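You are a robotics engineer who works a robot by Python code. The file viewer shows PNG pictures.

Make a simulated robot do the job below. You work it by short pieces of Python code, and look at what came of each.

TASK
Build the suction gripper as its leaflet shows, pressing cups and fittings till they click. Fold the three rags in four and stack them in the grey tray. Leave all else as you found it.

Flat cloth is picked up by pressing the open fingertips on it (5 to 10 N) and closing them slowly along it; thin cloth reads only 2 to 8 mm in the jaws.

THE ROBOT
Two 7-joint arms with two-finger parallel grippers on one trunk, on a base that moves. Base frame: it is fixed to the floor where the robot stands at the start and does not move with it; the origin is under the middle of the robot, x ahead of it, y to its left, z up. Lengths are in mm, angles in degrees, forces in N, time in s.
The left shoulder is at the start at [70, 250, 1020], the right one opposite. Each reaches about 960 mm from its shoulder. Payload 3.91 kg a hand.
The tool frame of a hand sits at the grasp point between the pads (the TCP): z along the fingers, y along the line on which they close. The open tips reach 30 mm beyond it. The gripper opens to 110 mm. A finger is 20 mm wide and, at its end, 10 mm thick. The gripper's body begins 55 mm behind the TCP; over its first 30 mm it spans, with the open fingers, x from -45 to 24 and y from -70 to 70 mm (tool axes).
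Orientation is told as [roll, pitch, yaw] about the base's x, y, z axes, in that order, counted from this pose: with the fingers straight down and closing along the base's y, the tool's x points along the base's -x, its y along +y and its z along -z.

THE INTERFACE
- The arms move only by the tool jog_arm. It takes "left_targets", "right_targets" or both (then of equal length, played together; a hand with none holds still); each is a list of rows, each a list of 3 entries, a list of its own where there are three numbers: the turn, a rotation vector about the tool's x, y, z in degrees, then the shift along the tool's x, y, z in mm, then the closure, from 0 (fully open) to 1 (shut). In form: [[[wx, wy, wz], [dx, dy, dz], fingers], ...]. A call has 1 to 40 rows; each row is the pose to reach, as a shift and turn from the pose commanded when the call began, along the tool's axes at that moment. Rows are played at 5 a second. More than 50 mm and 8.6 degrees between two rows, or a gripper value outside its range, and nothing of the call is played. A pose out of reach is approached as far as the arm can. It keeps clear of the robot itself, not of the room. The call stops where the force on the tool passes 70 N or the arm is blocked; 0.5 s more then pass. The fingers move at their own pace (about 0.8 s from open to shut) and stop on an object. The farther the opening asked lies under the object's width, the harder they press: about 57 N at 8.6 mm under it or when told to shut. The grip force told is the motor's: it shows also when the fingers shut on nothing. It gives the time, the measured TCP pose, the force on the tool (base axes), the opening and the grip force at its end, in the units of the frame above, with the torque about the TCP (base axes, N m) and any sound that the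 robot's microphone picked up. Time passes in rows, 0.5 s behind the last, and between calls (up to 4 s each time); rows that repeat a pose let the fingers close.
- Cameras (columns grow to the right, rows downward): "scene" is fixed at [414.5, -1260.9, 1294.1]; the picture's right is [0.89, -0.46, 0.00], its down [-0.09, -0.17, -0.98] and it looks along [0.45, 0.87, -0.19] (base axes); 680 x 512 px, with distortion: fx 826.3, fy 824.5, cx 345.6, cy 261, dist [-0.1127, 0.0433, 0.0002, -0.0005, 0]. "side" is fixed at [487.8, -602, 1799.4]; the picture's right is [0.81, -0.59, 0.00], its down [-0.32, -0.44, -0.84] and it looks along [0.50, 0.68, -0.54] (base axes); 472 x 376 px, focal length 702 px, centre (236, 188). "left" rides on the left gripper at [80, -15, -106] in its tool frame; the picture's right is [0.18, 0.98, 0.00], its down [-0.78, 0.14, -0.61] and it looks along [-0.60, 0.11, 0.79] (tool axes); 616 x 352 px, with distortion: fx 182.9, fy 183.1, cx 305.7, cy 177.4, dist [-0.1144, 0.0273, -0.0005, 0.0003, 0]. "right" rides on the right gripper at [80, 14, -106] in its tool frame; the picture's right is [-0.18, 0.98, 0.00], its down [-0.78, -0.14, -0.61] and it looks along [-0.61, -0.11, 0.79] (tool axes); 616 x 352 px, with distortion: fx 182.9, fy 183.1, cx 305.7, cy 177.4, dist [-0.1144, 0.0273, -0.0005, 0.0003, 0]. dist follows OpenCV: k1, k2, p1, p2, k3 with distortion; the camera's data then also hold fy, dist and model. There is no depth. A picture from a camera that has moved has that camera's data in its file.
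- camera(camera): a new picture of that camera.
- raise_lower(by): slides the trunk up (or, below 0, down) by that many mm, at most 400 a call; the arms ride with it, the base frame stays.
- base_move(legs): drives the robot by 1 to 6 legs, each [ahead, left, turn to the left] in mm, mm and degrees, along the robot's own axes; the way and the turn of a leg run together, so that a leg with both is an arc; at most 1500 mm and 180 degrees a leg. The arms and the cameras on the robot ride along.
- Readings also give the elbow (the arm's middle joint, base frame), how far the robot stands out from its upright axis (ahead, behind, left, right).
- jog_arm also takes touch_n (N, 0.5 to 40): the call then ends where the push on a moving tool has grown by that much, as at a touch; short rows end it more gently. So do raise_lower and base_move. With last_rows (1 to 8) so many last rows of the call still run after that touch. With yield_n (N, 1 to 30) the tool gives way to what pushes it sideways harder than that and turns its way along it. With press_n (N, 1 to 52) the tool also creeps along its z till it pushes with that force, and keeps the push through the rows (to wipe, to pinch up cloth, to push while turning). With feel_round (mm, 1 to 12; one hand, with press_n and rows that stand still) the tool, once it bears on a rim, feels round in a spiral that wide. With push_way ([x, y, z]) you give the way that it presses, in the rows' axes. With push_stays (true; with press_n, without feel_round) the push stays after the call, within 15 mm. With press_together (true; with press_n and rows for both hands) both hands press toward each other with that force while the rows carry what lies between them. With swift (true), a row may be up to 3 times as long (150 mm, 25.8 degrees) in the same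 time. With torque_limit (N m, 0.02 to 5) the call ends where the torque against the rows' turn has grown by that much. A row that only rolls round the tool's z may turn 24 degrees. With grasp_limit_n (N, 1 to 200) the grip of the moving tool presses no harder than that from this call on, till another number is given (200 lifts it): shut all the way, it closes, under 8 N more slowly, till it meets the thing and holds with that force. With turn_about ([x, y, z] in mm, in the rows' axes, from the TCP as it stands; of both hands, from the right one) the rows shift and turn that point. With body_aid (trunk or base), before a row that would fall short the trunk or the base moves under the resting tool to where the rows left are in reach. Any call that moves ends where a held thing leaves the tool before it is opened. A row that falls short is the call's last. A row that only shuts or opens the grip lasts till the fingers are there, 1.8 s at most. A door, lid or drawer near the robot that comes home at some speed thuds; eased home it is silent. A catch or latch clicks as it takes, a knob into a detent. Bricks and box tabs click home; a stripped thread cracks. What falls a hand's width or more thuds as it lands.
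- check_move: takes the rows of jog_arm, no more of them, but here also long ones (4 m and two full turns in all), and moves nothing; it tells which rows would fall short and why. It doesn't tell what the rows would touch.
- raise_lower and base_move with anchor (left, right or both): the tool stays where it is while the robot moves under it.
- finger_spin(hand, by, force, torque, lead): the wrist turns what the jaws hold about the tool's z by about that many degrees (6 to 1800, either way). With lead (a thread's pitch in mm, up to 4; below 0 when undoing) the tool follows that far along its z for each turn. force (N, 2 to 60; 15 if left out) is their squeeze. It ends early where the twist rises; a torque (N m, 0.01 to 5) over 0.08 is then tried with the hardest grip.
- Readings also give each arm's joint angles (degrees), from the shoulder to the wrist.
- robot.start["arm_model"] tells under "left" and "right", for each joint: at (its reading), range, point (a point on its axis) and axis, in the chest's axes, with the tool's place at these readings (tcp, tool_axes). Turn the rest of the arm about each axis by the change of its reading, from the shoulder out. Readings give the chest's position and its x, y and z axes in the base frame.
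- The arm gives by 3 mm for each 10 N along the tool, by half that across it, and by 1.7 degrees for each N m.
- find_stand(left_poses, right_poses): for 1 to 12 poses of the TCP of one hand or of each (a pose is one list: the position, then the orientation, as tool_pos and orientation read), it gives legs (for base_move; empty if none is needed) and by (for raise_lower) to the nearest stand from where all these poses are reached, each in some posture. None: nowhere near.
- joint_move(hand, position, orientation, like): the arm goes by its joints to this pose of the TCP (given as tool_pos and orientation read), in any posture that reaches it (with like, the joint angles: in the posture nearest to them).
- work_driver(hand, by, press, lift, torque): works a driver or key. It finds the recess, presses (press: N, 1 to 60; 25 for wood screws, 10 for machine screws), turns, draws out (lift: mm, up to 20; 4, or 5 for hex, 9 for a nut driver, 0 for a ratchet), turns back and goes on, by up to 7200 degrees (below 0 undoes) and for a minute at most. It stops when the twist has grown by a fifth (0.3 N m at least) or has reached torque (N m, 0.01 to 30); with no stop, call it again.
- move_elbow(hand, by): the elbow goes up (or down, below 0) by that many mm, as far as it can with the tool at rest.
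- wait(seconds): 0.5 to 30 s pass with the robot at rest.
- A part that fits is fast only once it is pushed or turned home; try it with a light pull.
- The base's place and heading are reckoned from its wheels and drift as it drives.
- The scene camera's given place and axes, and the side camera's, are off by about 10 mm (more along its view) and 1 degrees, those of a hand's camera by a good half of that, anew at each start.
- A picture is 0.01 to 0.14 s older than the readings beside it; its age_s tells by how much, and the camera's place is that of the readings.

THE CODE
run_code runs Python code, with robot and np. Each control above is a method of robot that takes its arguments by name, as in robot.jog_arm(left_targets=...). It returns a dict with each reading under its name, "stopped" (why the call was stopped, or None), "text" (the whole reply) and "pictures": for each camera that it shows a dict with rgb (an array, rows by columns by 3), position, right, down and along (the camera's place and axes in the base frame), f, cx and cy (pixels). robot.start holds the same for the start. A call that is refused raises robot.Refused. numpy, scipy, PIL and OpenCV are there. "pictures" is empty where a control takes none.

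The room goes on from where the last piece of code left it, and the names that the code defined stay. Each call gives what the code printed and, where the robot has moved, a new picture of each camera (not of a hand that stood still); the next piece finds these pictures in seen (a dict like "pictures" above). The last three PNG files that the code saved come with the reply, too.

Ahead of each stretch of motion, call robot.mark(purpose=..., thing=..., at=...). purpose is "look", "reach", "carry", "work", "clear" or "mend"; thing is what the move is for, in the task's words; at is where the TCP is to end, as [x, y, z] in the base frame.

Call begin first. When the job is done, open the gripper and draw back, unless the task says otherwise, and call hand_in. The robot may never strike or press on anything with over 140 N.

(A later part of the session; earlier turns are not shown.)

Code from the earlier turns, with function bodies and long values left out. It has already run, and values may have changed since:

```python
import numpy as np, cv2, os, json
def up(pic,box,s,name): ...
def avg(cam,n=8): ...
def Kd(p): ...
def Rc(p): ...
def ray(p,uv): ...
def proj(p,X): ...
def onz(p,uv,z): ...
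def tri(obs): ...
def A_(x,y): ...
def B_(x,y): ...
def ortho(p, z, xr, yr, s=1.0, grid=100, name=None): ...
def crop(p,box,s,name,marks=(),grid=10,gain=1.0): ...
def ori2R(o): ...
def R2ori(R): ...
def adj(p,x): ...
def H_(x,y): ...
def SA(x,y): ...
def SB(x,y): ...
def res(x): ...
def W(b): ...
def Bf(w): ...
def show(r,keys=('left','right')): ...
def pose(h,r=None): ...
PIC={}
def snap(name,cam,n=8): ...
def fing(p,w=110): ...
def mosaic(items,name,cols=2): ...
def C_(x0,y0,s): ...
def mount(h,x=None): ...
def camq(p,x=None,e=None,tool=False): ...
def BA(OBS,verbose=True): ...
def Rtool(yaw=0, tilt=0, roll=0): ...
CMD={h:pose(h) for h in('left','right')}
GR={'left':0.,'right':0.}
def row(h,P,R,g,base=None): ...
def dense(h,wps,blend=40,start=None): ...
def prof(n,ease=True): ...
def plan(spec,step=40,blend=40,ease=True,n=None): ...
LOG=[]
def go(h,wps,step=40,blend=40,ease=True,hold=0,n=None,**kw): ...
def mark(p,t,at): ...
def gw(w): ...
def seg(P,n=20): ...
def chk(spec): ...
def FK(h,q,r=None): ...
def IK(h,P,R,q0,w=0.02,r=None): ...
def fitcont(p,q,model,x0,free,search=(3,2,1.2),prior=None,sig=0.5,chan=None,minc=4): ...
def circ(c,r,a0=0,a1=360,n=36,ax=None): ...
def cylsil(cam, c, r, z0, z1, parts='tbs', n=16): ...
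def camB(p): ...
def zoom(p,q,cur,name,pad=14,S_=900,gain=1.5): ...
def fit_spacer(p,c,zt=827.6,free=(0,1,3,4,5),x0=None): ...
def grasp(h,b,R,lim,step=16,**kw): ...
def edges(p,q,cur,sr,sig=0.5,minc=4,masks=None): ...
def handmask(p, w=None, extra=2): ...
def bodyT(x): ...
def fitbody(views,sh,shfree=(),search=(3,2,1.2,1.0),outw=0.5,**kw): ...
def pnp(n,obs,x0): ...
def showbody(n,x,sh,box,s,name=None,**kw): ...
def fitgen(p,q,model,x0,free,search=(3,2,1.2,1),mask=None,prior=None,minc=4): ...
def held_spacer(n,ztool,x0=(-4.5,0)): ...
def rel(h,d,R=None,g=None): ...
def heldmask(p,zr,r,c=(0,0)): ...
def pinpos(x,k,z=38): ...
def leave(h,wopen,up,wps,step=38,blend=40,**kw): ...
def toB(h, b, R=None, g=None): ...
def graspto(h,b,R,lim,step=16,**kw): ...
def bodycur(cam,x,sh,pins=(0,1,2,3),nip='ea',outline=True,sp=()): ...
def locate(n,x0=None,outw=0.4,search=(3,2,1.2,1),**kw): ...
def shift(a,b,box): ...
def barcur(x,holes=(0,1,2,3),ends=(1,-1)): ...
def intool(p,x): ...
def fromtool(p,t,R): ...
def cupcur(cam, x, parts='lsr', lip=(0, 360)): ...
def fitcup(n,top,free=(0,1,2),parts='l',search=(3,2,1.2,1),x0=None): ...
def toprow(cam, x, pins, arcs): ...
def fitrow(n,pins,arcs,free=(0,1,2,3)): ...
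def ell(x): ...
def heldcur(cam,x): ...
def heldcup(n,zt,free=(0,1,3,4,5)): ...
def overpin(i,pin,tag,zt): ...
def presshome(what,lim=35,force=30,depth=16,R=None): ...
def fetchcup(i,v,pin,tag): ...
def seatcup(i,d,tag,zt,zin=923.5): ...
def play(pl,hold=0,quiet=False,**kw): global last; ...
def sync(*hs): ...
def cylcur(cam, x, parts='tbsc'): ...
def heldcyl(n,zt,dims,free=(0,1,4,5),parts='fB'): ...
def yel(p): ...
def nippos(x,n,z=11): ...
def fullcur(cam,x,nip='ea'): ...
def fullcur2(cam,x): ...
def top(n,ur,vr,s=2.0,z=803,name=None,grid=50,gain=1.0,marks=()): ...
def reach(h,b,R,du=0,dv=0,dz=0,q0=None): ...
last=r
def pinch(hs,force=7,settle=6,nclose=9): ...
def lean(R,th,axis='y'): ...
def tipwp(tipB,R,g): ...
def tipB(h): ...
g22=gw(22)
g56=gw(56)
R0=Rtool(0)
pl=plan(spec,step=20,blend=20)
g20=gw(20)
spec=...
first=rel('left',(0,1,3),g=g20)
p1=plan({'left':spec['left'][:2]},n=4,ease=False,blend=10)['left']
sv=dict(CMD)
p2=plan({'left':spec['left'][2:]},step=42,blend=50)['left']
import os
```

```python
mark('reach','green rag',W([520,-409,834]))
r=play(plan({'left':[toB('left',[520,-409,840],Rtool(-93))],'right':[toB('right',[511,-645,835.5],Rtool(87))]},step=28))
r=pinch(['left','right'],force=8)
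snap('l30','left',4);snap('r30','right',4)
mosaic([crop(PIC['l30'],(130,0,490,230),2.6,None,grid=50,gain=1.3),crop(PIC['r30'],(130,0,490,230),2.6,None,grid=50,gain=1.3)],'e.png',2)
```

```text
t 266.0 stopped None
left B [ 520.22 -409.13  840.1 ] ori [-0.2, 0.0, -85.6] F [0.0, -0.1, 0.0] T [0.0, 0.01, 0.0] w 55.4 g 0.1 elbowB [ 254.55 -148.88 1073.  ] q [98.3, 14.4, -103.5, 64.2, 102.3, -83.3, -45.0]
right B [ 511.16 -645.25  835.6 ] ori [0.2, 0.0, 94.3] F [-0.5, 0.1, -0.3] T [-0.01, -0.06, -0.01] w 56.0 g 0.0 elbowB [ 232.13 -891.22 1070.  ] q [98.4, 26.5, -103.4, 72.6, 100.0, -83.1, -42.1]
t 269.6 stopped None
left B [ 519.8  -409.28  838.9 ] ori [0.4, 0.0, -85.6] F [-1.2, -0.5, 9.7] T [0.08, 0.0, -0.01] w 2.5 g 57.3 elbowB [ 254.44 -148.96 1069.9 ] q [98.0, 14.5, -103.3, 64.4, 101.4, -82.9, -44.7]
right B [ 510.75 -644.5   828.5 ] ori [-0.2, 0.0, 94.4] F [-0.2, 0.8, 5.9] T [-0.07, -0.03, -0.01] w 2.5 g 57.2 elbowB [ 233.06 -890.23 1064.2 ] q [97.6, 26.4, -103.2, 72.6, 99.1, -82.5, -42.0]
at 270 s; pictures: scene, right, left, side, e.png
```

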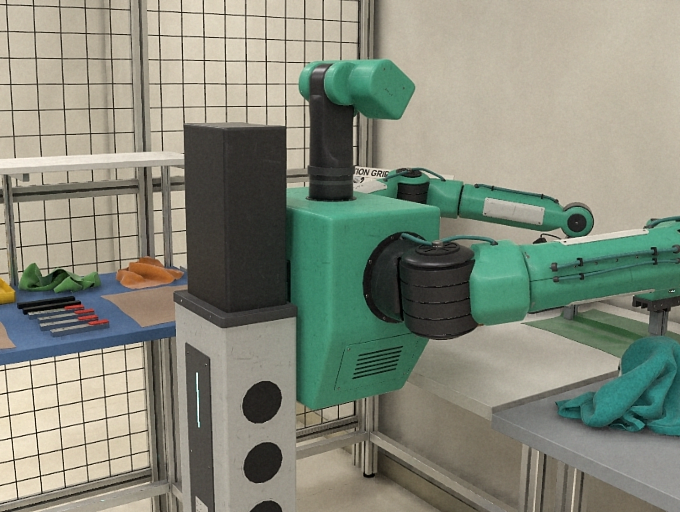

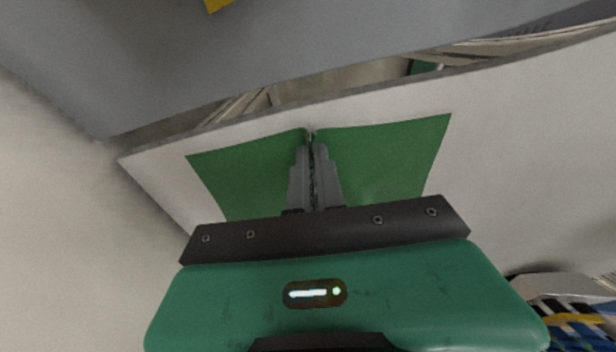

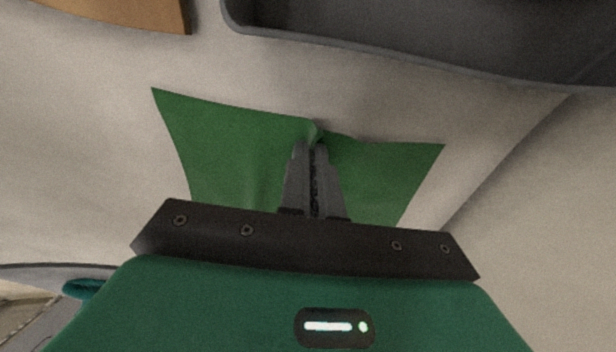

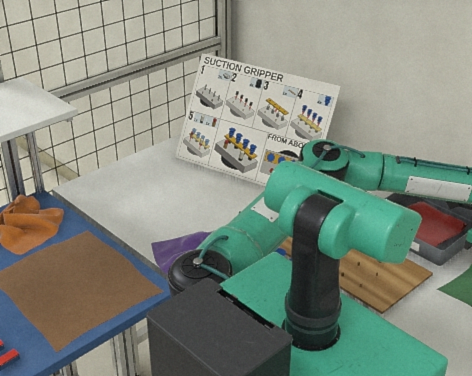

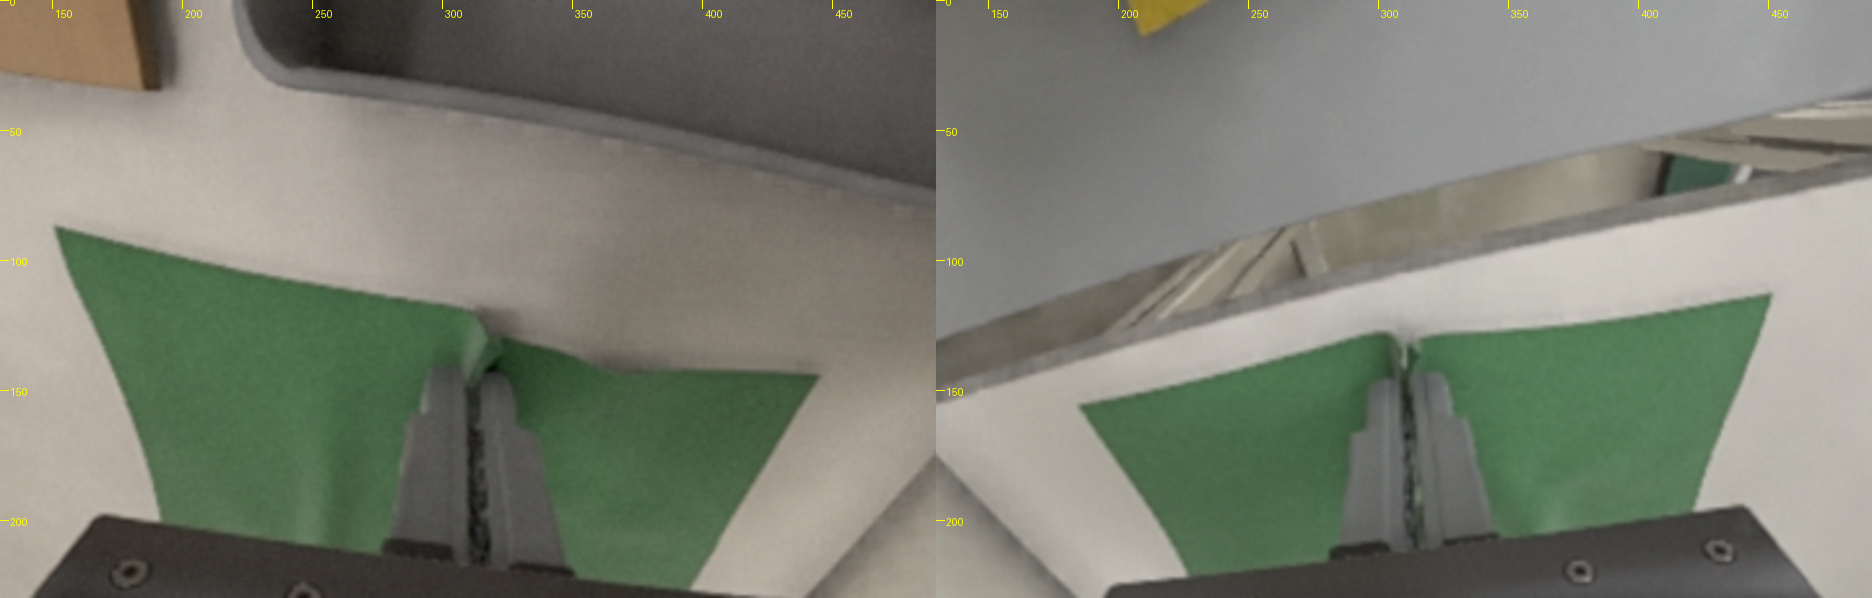

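```python
print(onz(camB(PIC['l30']),np.array([(151,87),(445,144)],float),808), onz(camB(PIC['r30']),np.array([(451,113),(185,155)],float),798.5))
ZT={'left':808.0,'right':798.5}
spec={'left':[rel('left',(-2,0,60)),rel('left',(-9,0,158),Rtool(-90))],'right':[rel('right',(0,0,60)),rel('right',(0,0,158),Rtool(90))]}
chk(spec)
mark('work','green rag',spec['left'][-1][0])
r=play(plan(spec,step=24))
snap('l31','left',4);snap('r31','right',4);snap('s31','scene',4)
mosaic([crop(PIC['l31'],(250,50,370,180),5,None,grid=50,gain=1.3),crop(PIC['r31'],(250,50,370,180),5,None,grid=50,gain=1.3),crop(PIC['s31'],(520,200,680,370),4,None,grid=50,gain=1.3)],'a.png',3)
```

```text
[[ 406.45 -372.4   808.  ]
 [ 629.95 -385.05  808.  ]] [[ 395.36 -657.71  798.5 ]
 [ 622.6  -670.2   798.5 ]]
every row is in reach
t 271.9 stopped None
left B [ 510.81 -409.45  992.6 ] ori [0.1, -0.1, -83.0] F [0.0, -0.8, -0.2] T [0.01, -0.03, -0.03] w 2.5 g 57.2 elbowB [ 239.66 -154.25 1141.8 ] q [108.4, 13.8, -97.5, 61.2, 106.9, -95.6, -43.4]
right B [ 511.08 -645.04  982.1 ] ori [0.1, -0.2, 97.0] F [-0.2, 0.9, -0.6] T [-0.02, -0.04, -0.04] w 2.5 g 57.3 elbowB [ 223.46 -880.85 1131.1 ] q [107.8, 24.9, -97.6, 67.7, 104.9, -96.0, -47.1]
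at 272 s; pictures: scene, right, left, side, a.png
```

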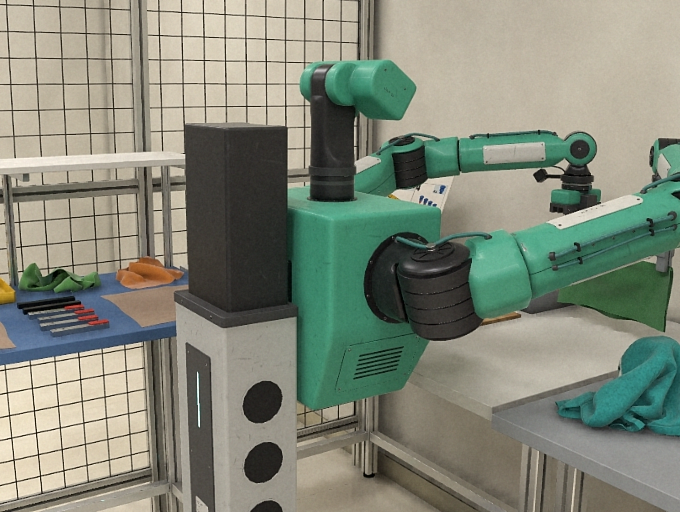

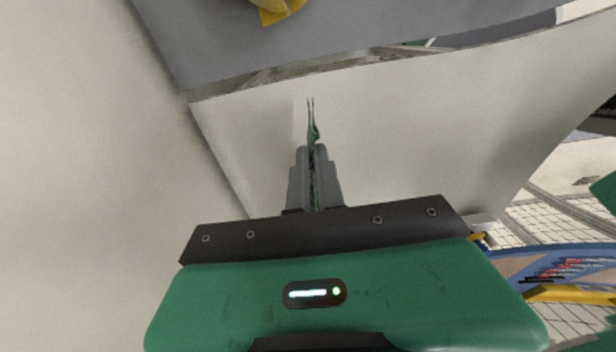

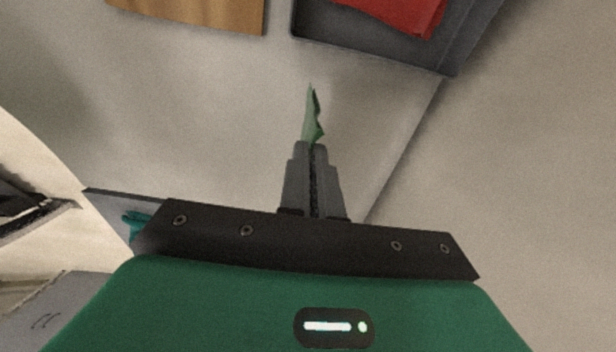

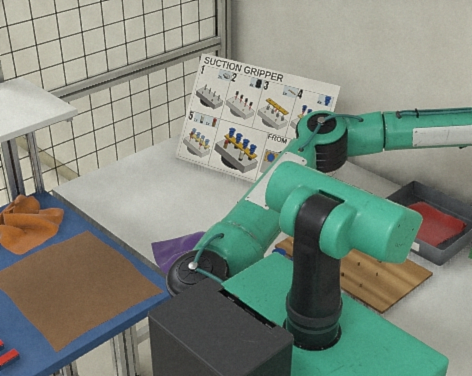

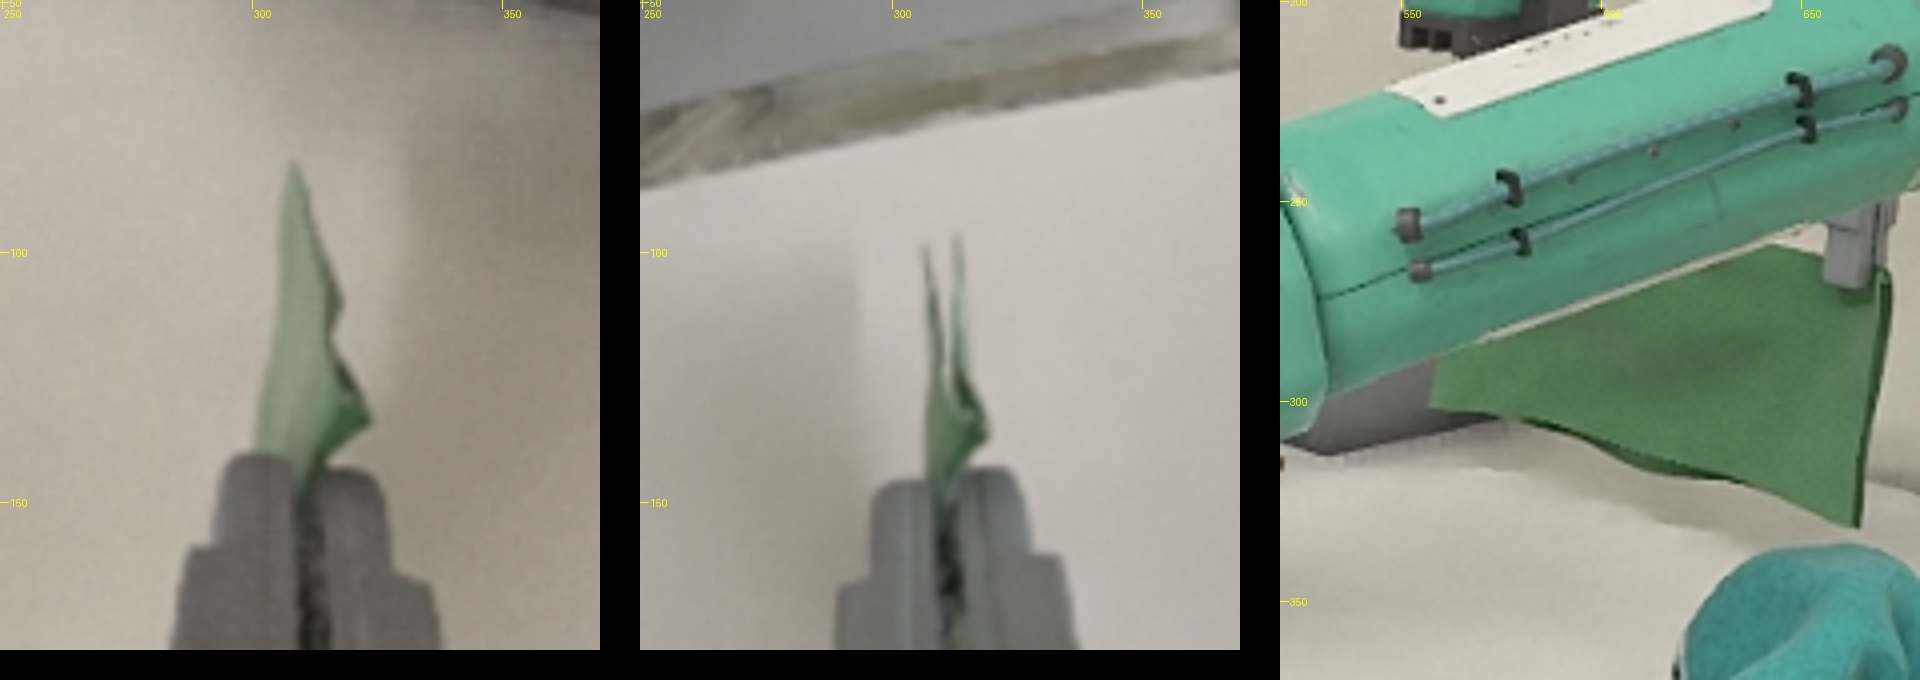

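```python
ZT={'left':807.0,'right':799.5}
spec={}
for h in('left','right'):
    t=tipB(h); R0=CMD[h][1]
    spec[h]=[tipwp((t[0]-5,t[1],ZT[h]+119),lean(R0,-3),1.0),tipwp((t[0]-70,t[1],ZT[h]+62),lean(R0,-20),1.0),tipwp((t[0]-133,t[1],ZT[h]+13),lean(R0,-35),1.0)]
    print(h,reach(h,Bf(spec[h][-1][0]),spec[h][-1][1],q0=last[h+'_joint angles']))
c=chk(spec)
if 'every row' in c['text']:
    mark('work','green rag',spec['left'][-1][0])
    r=play(plan(spec,step=22,blend=15))
    snap('l32','left',4);snap('r32','right',4)
    mosaic([crop(PIC['l32'],(130,0,490,230),2.6,None,grid=50,gain=1.3),crop(PIC['r32'],(130,0,490,230),2.6,None,grid=50,gain=1.3)],'b.png',2)
```

```text
left (array([ 95.,  31., -99., 120.,  55., -83.,   3.]), np.float64(0.0), array([ 218.,  -44., 1049.]))
right (array([ 93.,  45., -98., 125.,  53., -79.,  -5.]), np.float64(0.0), array([  166., -1003.,  1030.]))
every row is in reach
t 275.6 stopped None
left B [ 360.78 -409.85  840.  ] ori [34.7, -0.1, -83.0] F [0.3, 0.3, -0.3] T [-0.08, 0.08, -0.02] w 2.5 g 56.8 elbowB [ 213.15  -60.09 1118.  ] q [107.0, 27.8, -112.0, 119.6, 59.9, -72.7, 9.2]
right B [ 360.32 -644.84  832.5 ] ori [-34.8, -0.2, 97.3] F [0.6, 0.5, -0.8] T [-0.02, 0.08, -0.02] w 2.5 g 57.1 elbowB [ 163.53 -995.44 1080.2 ] q [102.9, 44.0, -109.8, 125.2, 55.2, -72.4, -0.2]
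at 276 s; pictures: scene, right, left, side, b.png
```

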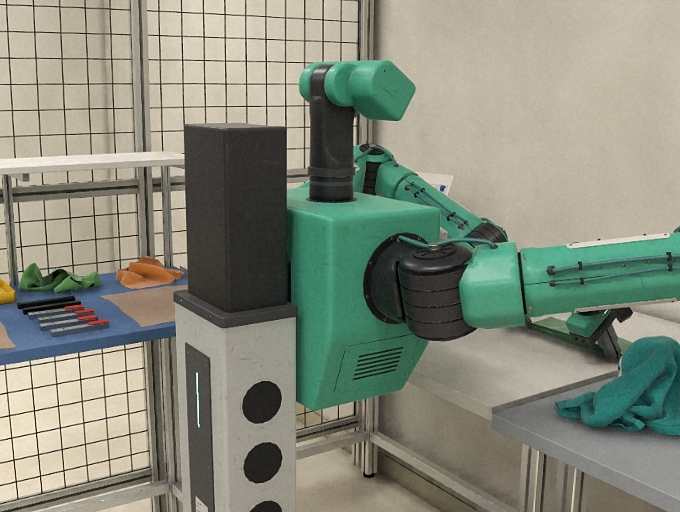

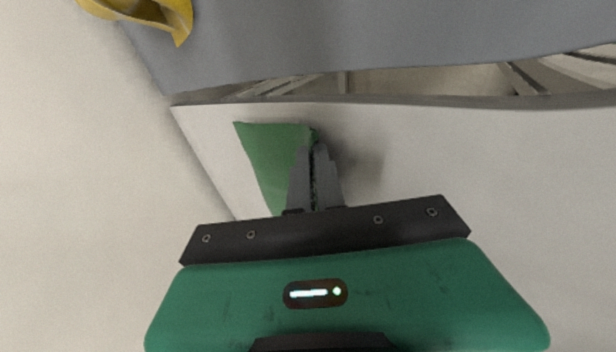

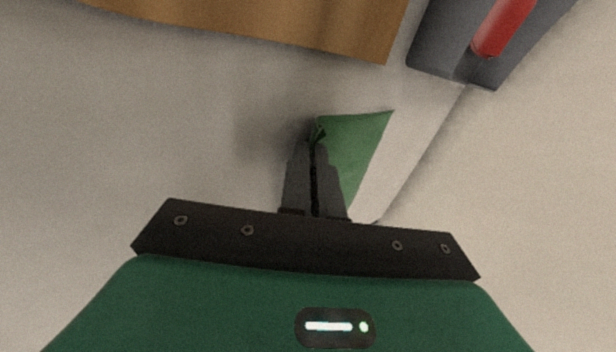

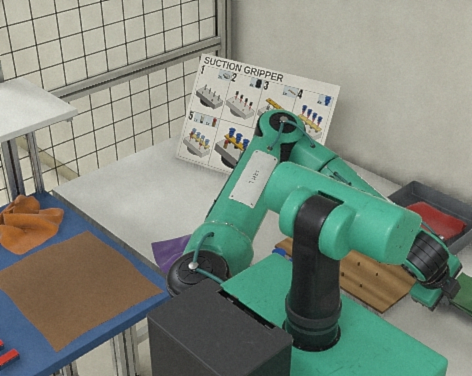

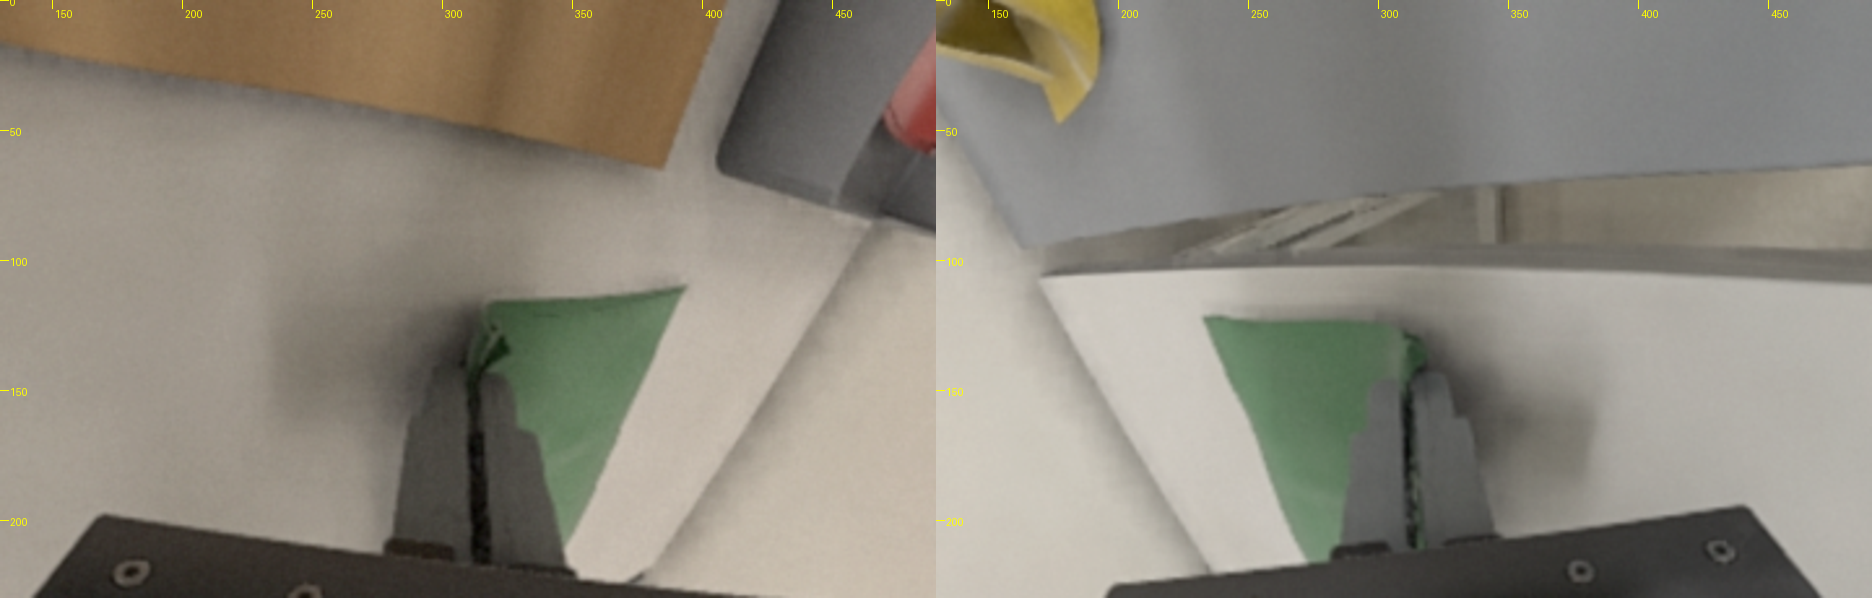

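```python
print([k for k in PIC])
mosaic([top('l13',(-20,300),(-150,250),2.5,806,gain=1.5),top('sd0',(-20,300),(-150,250),2.5,806,gain=1.5)],'c.png',2)
mosaic([crop(PIC['l13'],(0,0,616,352),2,None,grid=50,gain=1.4)],'d.png',1)
```

```text
['l1', 'r1', 'sd1', 'sc1', 'l0', 'r0', 'sd0', 'sc0', 'l2', 'l3', 'sd3', 'l4', 'l5', 'l6', 'l7', 'l8', 'l9', 'sd9', 'l10', 'l11', 'sd11', 'l12', 'l13', 'l14', 'l15', 'l16', 'l17', 'l18', 'l19', 'l20', 'l21', 'l22', 'l23', 'l24', 'l25', 'l26', 'l27', 'l28', 'l29', 'l30', 'l31', 'l32', 'l33', 'l34', 'l35', 'l36', 'c2a', 'c2x', 'c2y', 'c2z', 'c2w', 'c2v', 'c2b', 'c2c', 'c2d', 'c3a', 'c3b', 'c3c', 'c3d', 'c4a', 'c4b', 'c4c', 'c4d', 'f1a', 'f1g', 'f1b', 'f1c', 'f2a', 'f2g', 'f2b', 'f2c', 'f2d', 'f2e', 'f2f', 'r2', 'sd12', 'sc2', 'g1', 'ra_l', 'ra_r', 'rb_l', 'rb_r', 'r20', 's20', 'd20', 'r21', 's21', 'd21', 'r22', 's22', 'd22', 'r23', 's23', 'd23', 'r24', 's24', 'r25', 's25', 'd25', 'r26', 's26', 'd26', 'd27', 's27', 'd28', 's28', 'd29', 's29', 'r29', 'r30', 'r31', 's31', 'r32']
at 276 s; pictures: c.png, d.png
```

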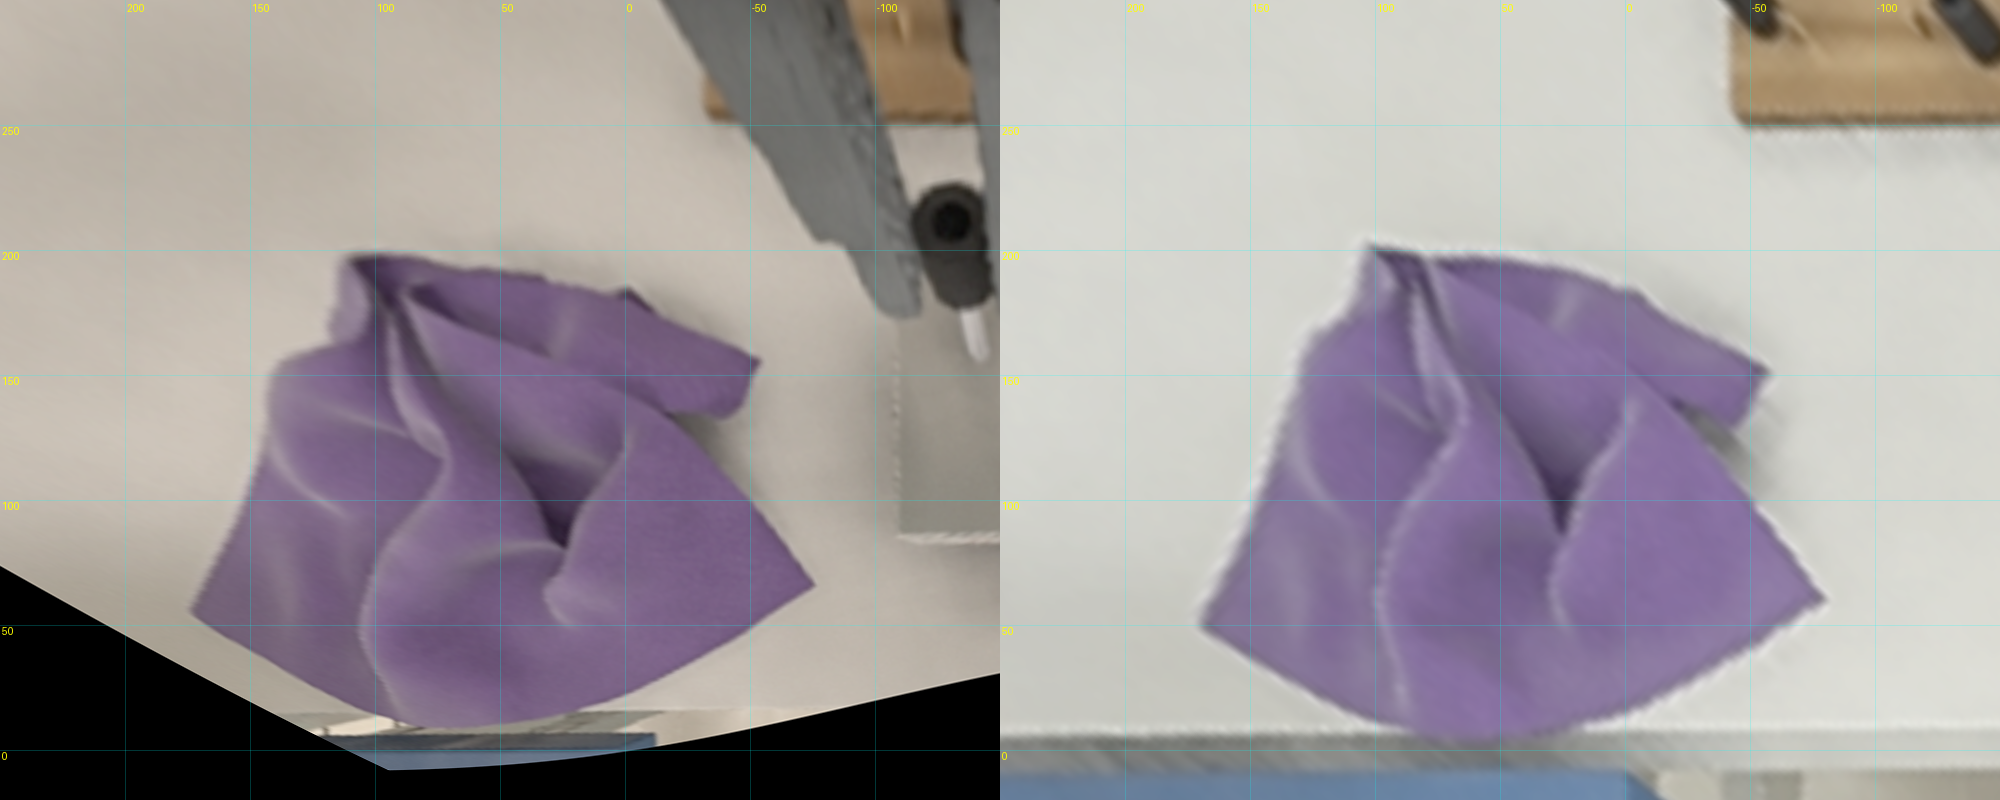

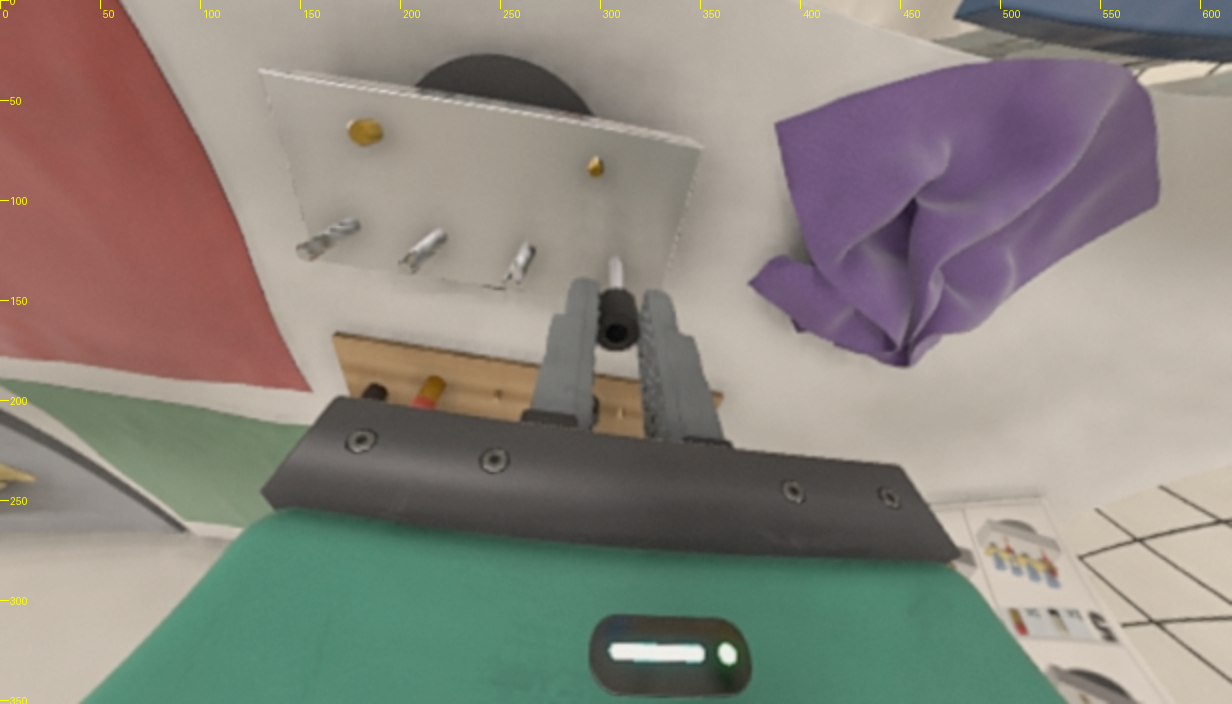

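```python
def release2(spec,gopen,firstd):
    first={h:rel(h,firstd,g=gopen) for h in spec}
    for h in spec: GR[h]=gopen
    p1=plan({h:spec[h][:2] for h in spec},n=4,ease=False,blend=10)
    sv=dict(CMD)
    for h in spec: CMD[h]=p1[h][-1][:2]
    p2=plan({h:spec[h][2:] for h in spec},step=42,blend=50)
    CMD.update(sv)
    return play({h:[first[h]]+p1[h]+p2[h] for h in spec})
spec={'left':[rel('left',(-22,0,16),g=g22),rel('left',(-35,0,60),g=g22),(W([425,-525,915]),Rtool(0),g56)],
      'right':[rel('right',(-22,0,16),g=g22),rel('right',(-45,0,55),g=g22),(W([190,-650,1000]),Rtool(90),gw(40))]}
chk(spec)
mark('clear','green rag',spec['left'][-1][0])
r=release2(spec,g22,(-1,0,3))
snap('l40','left');snap('r40','right');snap('s40','scene')
mosaic([top('l40',(300,560),(-720,-340),2.5,808,gain=1.4),crop(PIC['s40'],(480,260,680,400),5,None,grid=50)],'a.png',2)
```

```text
every row is in reach
t 280.8 stopped None
left B [ 425.66 -524.99  909.9 ] ori [0.0, 0.1, 7.0] F [-0.1, -0.4, -0.1] T [0.05, -0.01, 0.01] w 56.6 g 0.1 elbowB [ 254.89 -192.46 1105.  ] q [102.5, 8.2, -96.1, 75.6, 102.9, -89.0, 66.1]
right B [ 189.98 -651.25  995.4 ] ori [0.1, 0.1, 97.2] F [-0.5, 0.2, -0.3] T [-0.02, -0.06, -0.01] w 40.6 g 0.1 elbowB [  114.81 -1013.28  1162.9 ] q [120.4, 47.7, -92.9, 129.1, 118.0, -92.4, -8.3]
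at 281 s; pictures: scene, right, left, side, a.png
```

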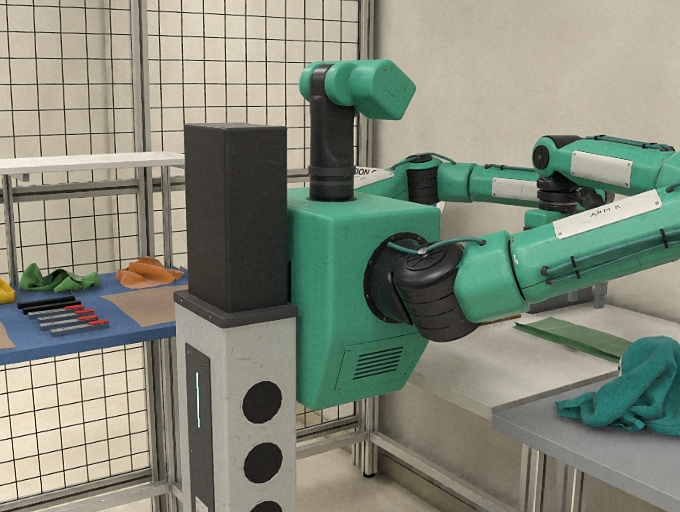

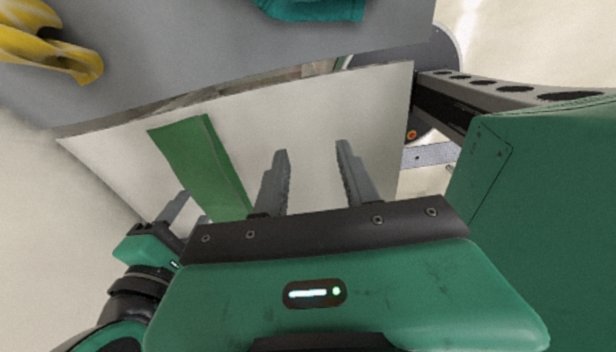

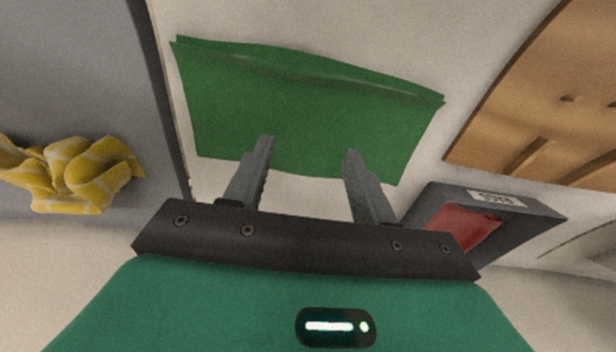

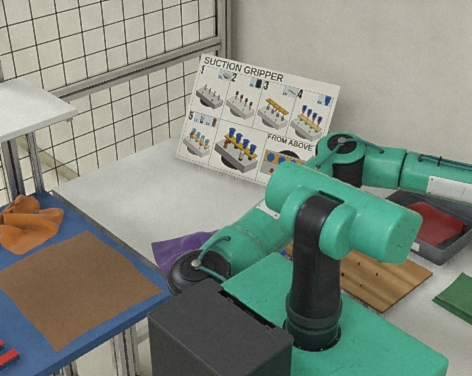

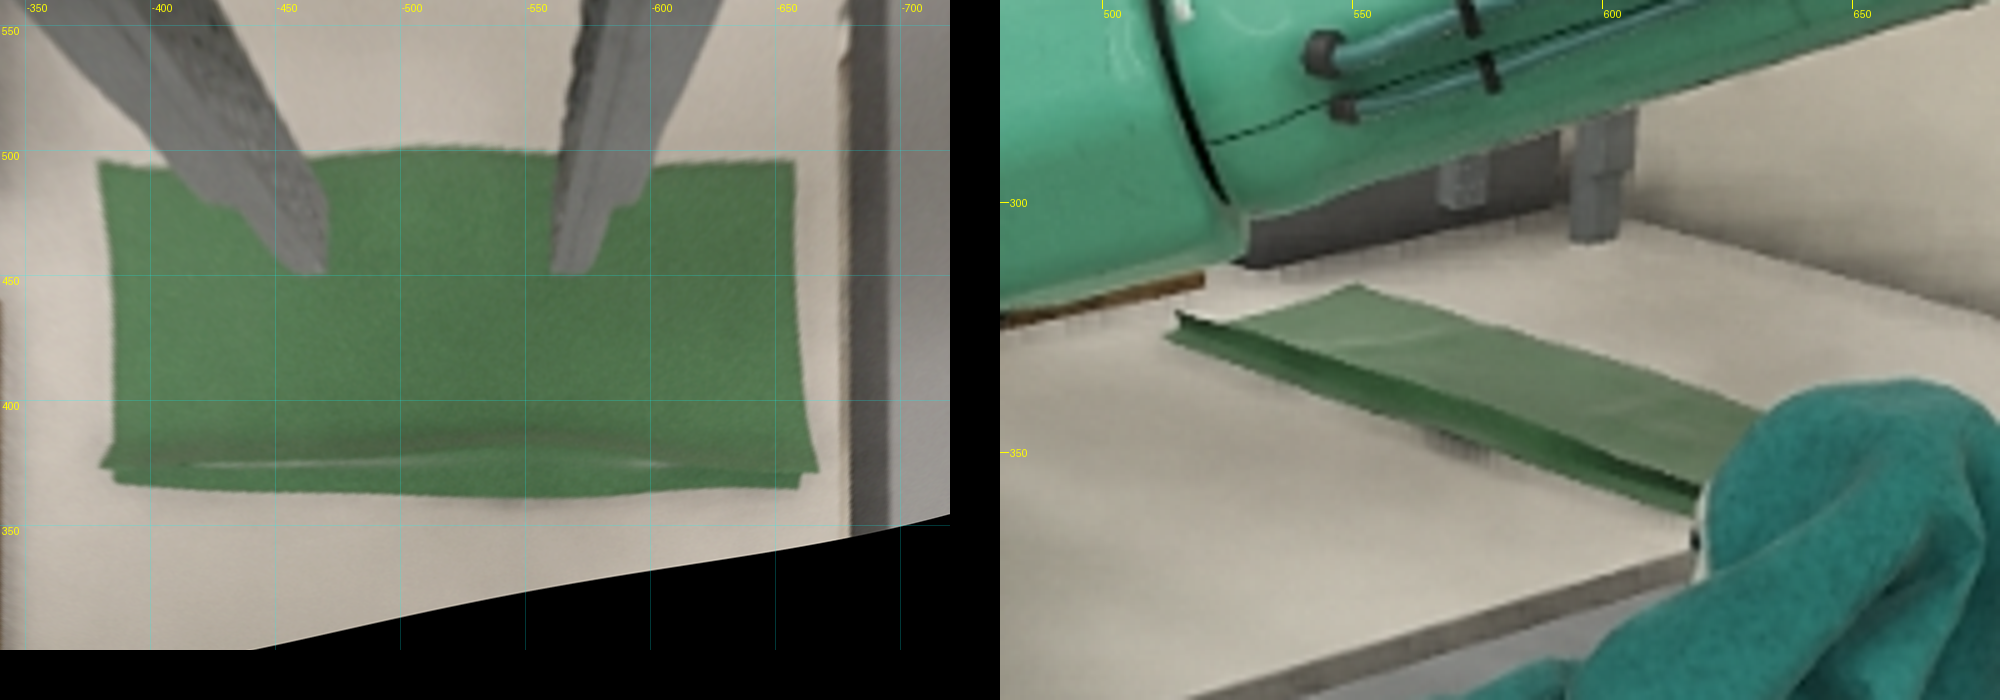

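```python
mark('reach','green rag',W([435,-521,839]))
r=go('left',[toB('left',[435,-521.3,844])],step=25)
r=pinch(['left'],force=9)
snap('l41','left',4);snap('r41','right',4);snap('s41','scene',4)
mosaic([crop(PIC['l41'],(130,0,490,230),2.6,None,grid=50,gain=1.3),crop(PIC['s41'],(500,280,660,380),6,None,grid=50)],'b.png',2)
```

```text
t 282.0 stopped None
left B [ 434.44 -520.86  843.3 ] ori [0.0, 0.1, 7.0] F [-0.1, -0.6, -0.3] T [0.08, 0.0, 0.0] w 56.6 g 0.0 elbowB [ 261.07 -192.24 1071.9 ] q [98.0, 8.2, -99.6, 75.3, 99.8, -83.9, 65.4]
t 291.8 stopped None
left B [ 434.54 -521.68  838.4 ] ori [-0.4, -0.1, 7.1] F [0.9, -0.6, 10.1] T [0.1, -0.05, 0.01] w 8.4 g 14.6 elbowB [ 261.   -191.12 1067.  ] q [97.2, 8.3, -99.2, 75.4, 98.9, -83.4, 65.6]
at 292 s; pictures: scene, left, side, b.png
```

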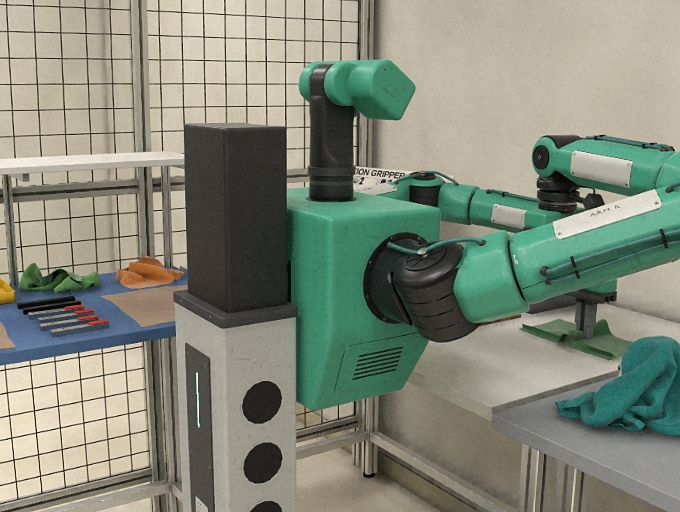

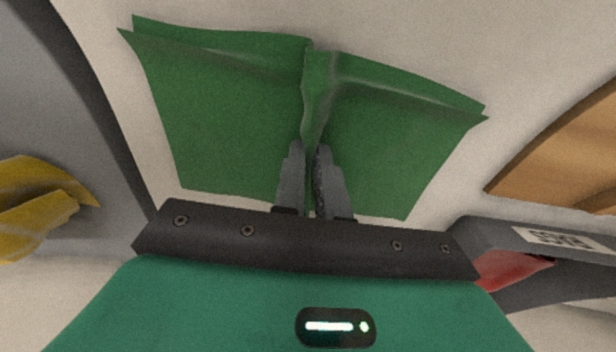

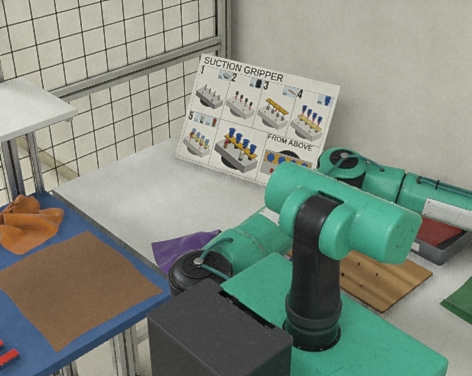

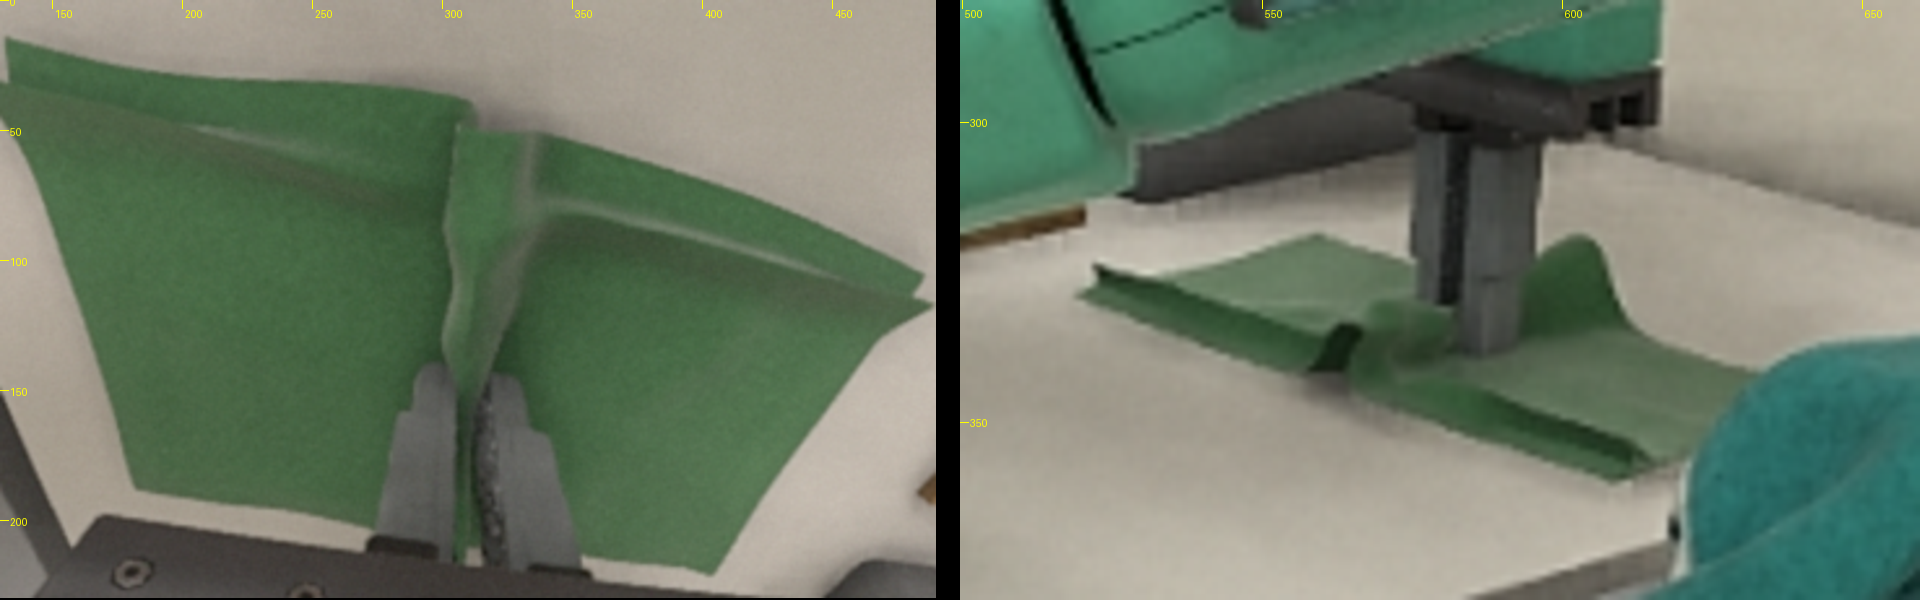

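```python
print(LOG[-1])
r=play({'left':[rel('left',(0,0,0),g=1.0)]*2})
snap('l42','left',4);snap('s42','scene',4)
mosaic([crop(PIC['l42'],(130,0,490,230),2.6,None,grid=50,gain=1.3),crop(PIC['s42'],(500,280,660,380),6,None,grid=50)],'c.png',2)
```

```text
time: 291.8
left_tool_pos: [1567.5, -59.1, 838.4]
left_orientation: [-0.4, -0.1, 7.1]
left_wrist_force: [0.9, -0.6, 10.1]
left_mean force: [0.26, -0.99, 8.6]
left_torque: [0.1, -0.05, 0.01]
left_width: 8.4
left_grip_force: 14.6
left_joint angles: [97.2, 8.3, -99.2, 75.4, 98.9, -83.4, 65.6]
left_elbow: [1353.9, 247.1, 1067.0]
right_tool_pos: [1340.8, -218.3, 995.5]
right_orientation: [0.1, 0.1, 97.2]
right_wrist_force: [-0.3, 0.0, -0.3]
right_mean force: [-0.28, 0.06, -0.36]
right_torque: [0.0, -0.04, 0.0]
right_width: 40.6
right_grip_force: 0.0
right_joint angles: [120.3, 47.6, -93.0, 129.0, 118.0, -92.4, -8.3]
right_elbow: [1312.0, -586.0, 1163.1]
left joints allow a turn about the tool's z of: [230.0, -110.0]
trunk travel left (down, up): [-455.0, 485.0]
robot x, y, heading: [932.3, -99.9, 7.5]
stands out: [690.0, 290.0, 360.0, 600.0]
chest position: [933.5, -100.8, 1019.7]
chest axes: [[0.9915, 0.1304, -0.0033], [-0.1304, 0.9915, 0.0011], [0.0034, -0.0007, 1.0]]
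t 292.3 stopped None
left B [ 434.54 -521.68  838.4 ] ori [-0.3, -0.2, 7.1] F [1.2, -0.9, 9.8] T [0.08, -0.06, 0.0] w 8.4 g 14.7 elbowB [ 261.   -191.12 1067.  ] q [97.2, 8.3, -99.2, 75.4, 98.8, -83.4, 65.7]
at 292 s; pictures: scene, side, c.png
```

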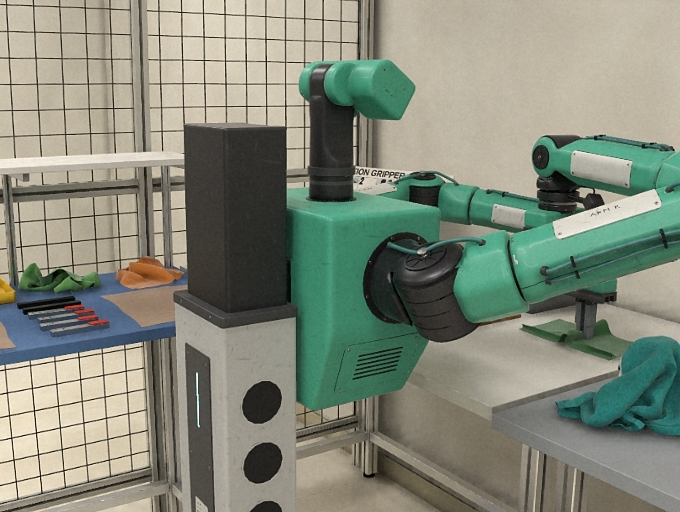

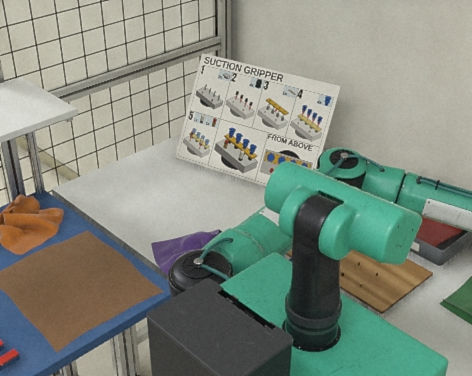

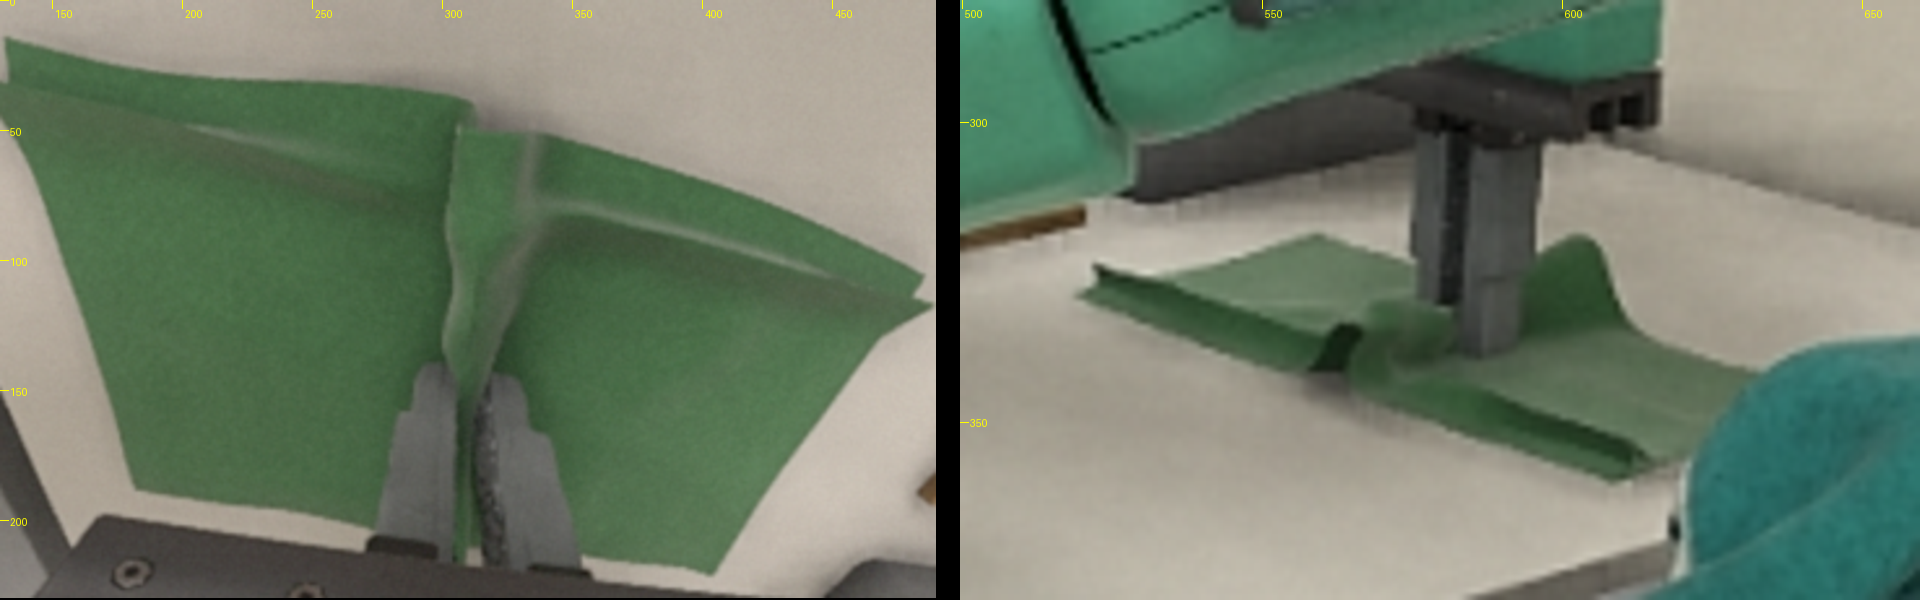

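```python
r=play({'left':[rel('left',(0,0,0.7),g=0.955),rel('left',(0,0,1.4),g=1.0),rel('left',(0,0,2),g=1.0)]},grasp_limit_n=200)
```

```text
['stopped in row 1 (left hand): the held thing left the tool; the commanded pose is now the measured one']
t 294.9 stopped stopped in row 1 (left hand): the held thing left the tool; the commanded pose is now the measured one
left B [ 434.48 -522.17  838.6 ] ori [-0.2, 0.0, 7.1] F [0.3, -0.4, 0.7] T [0.07, 0.01, 0.0] w 4.5 g 0.5 elbowB [ 260.88 -192.11 1066.  ] q [97.1, 8.2, -98.9, 75.4, 98.7, -83.8, 65.7]
at 295 s; pictures: scene, left, side
```

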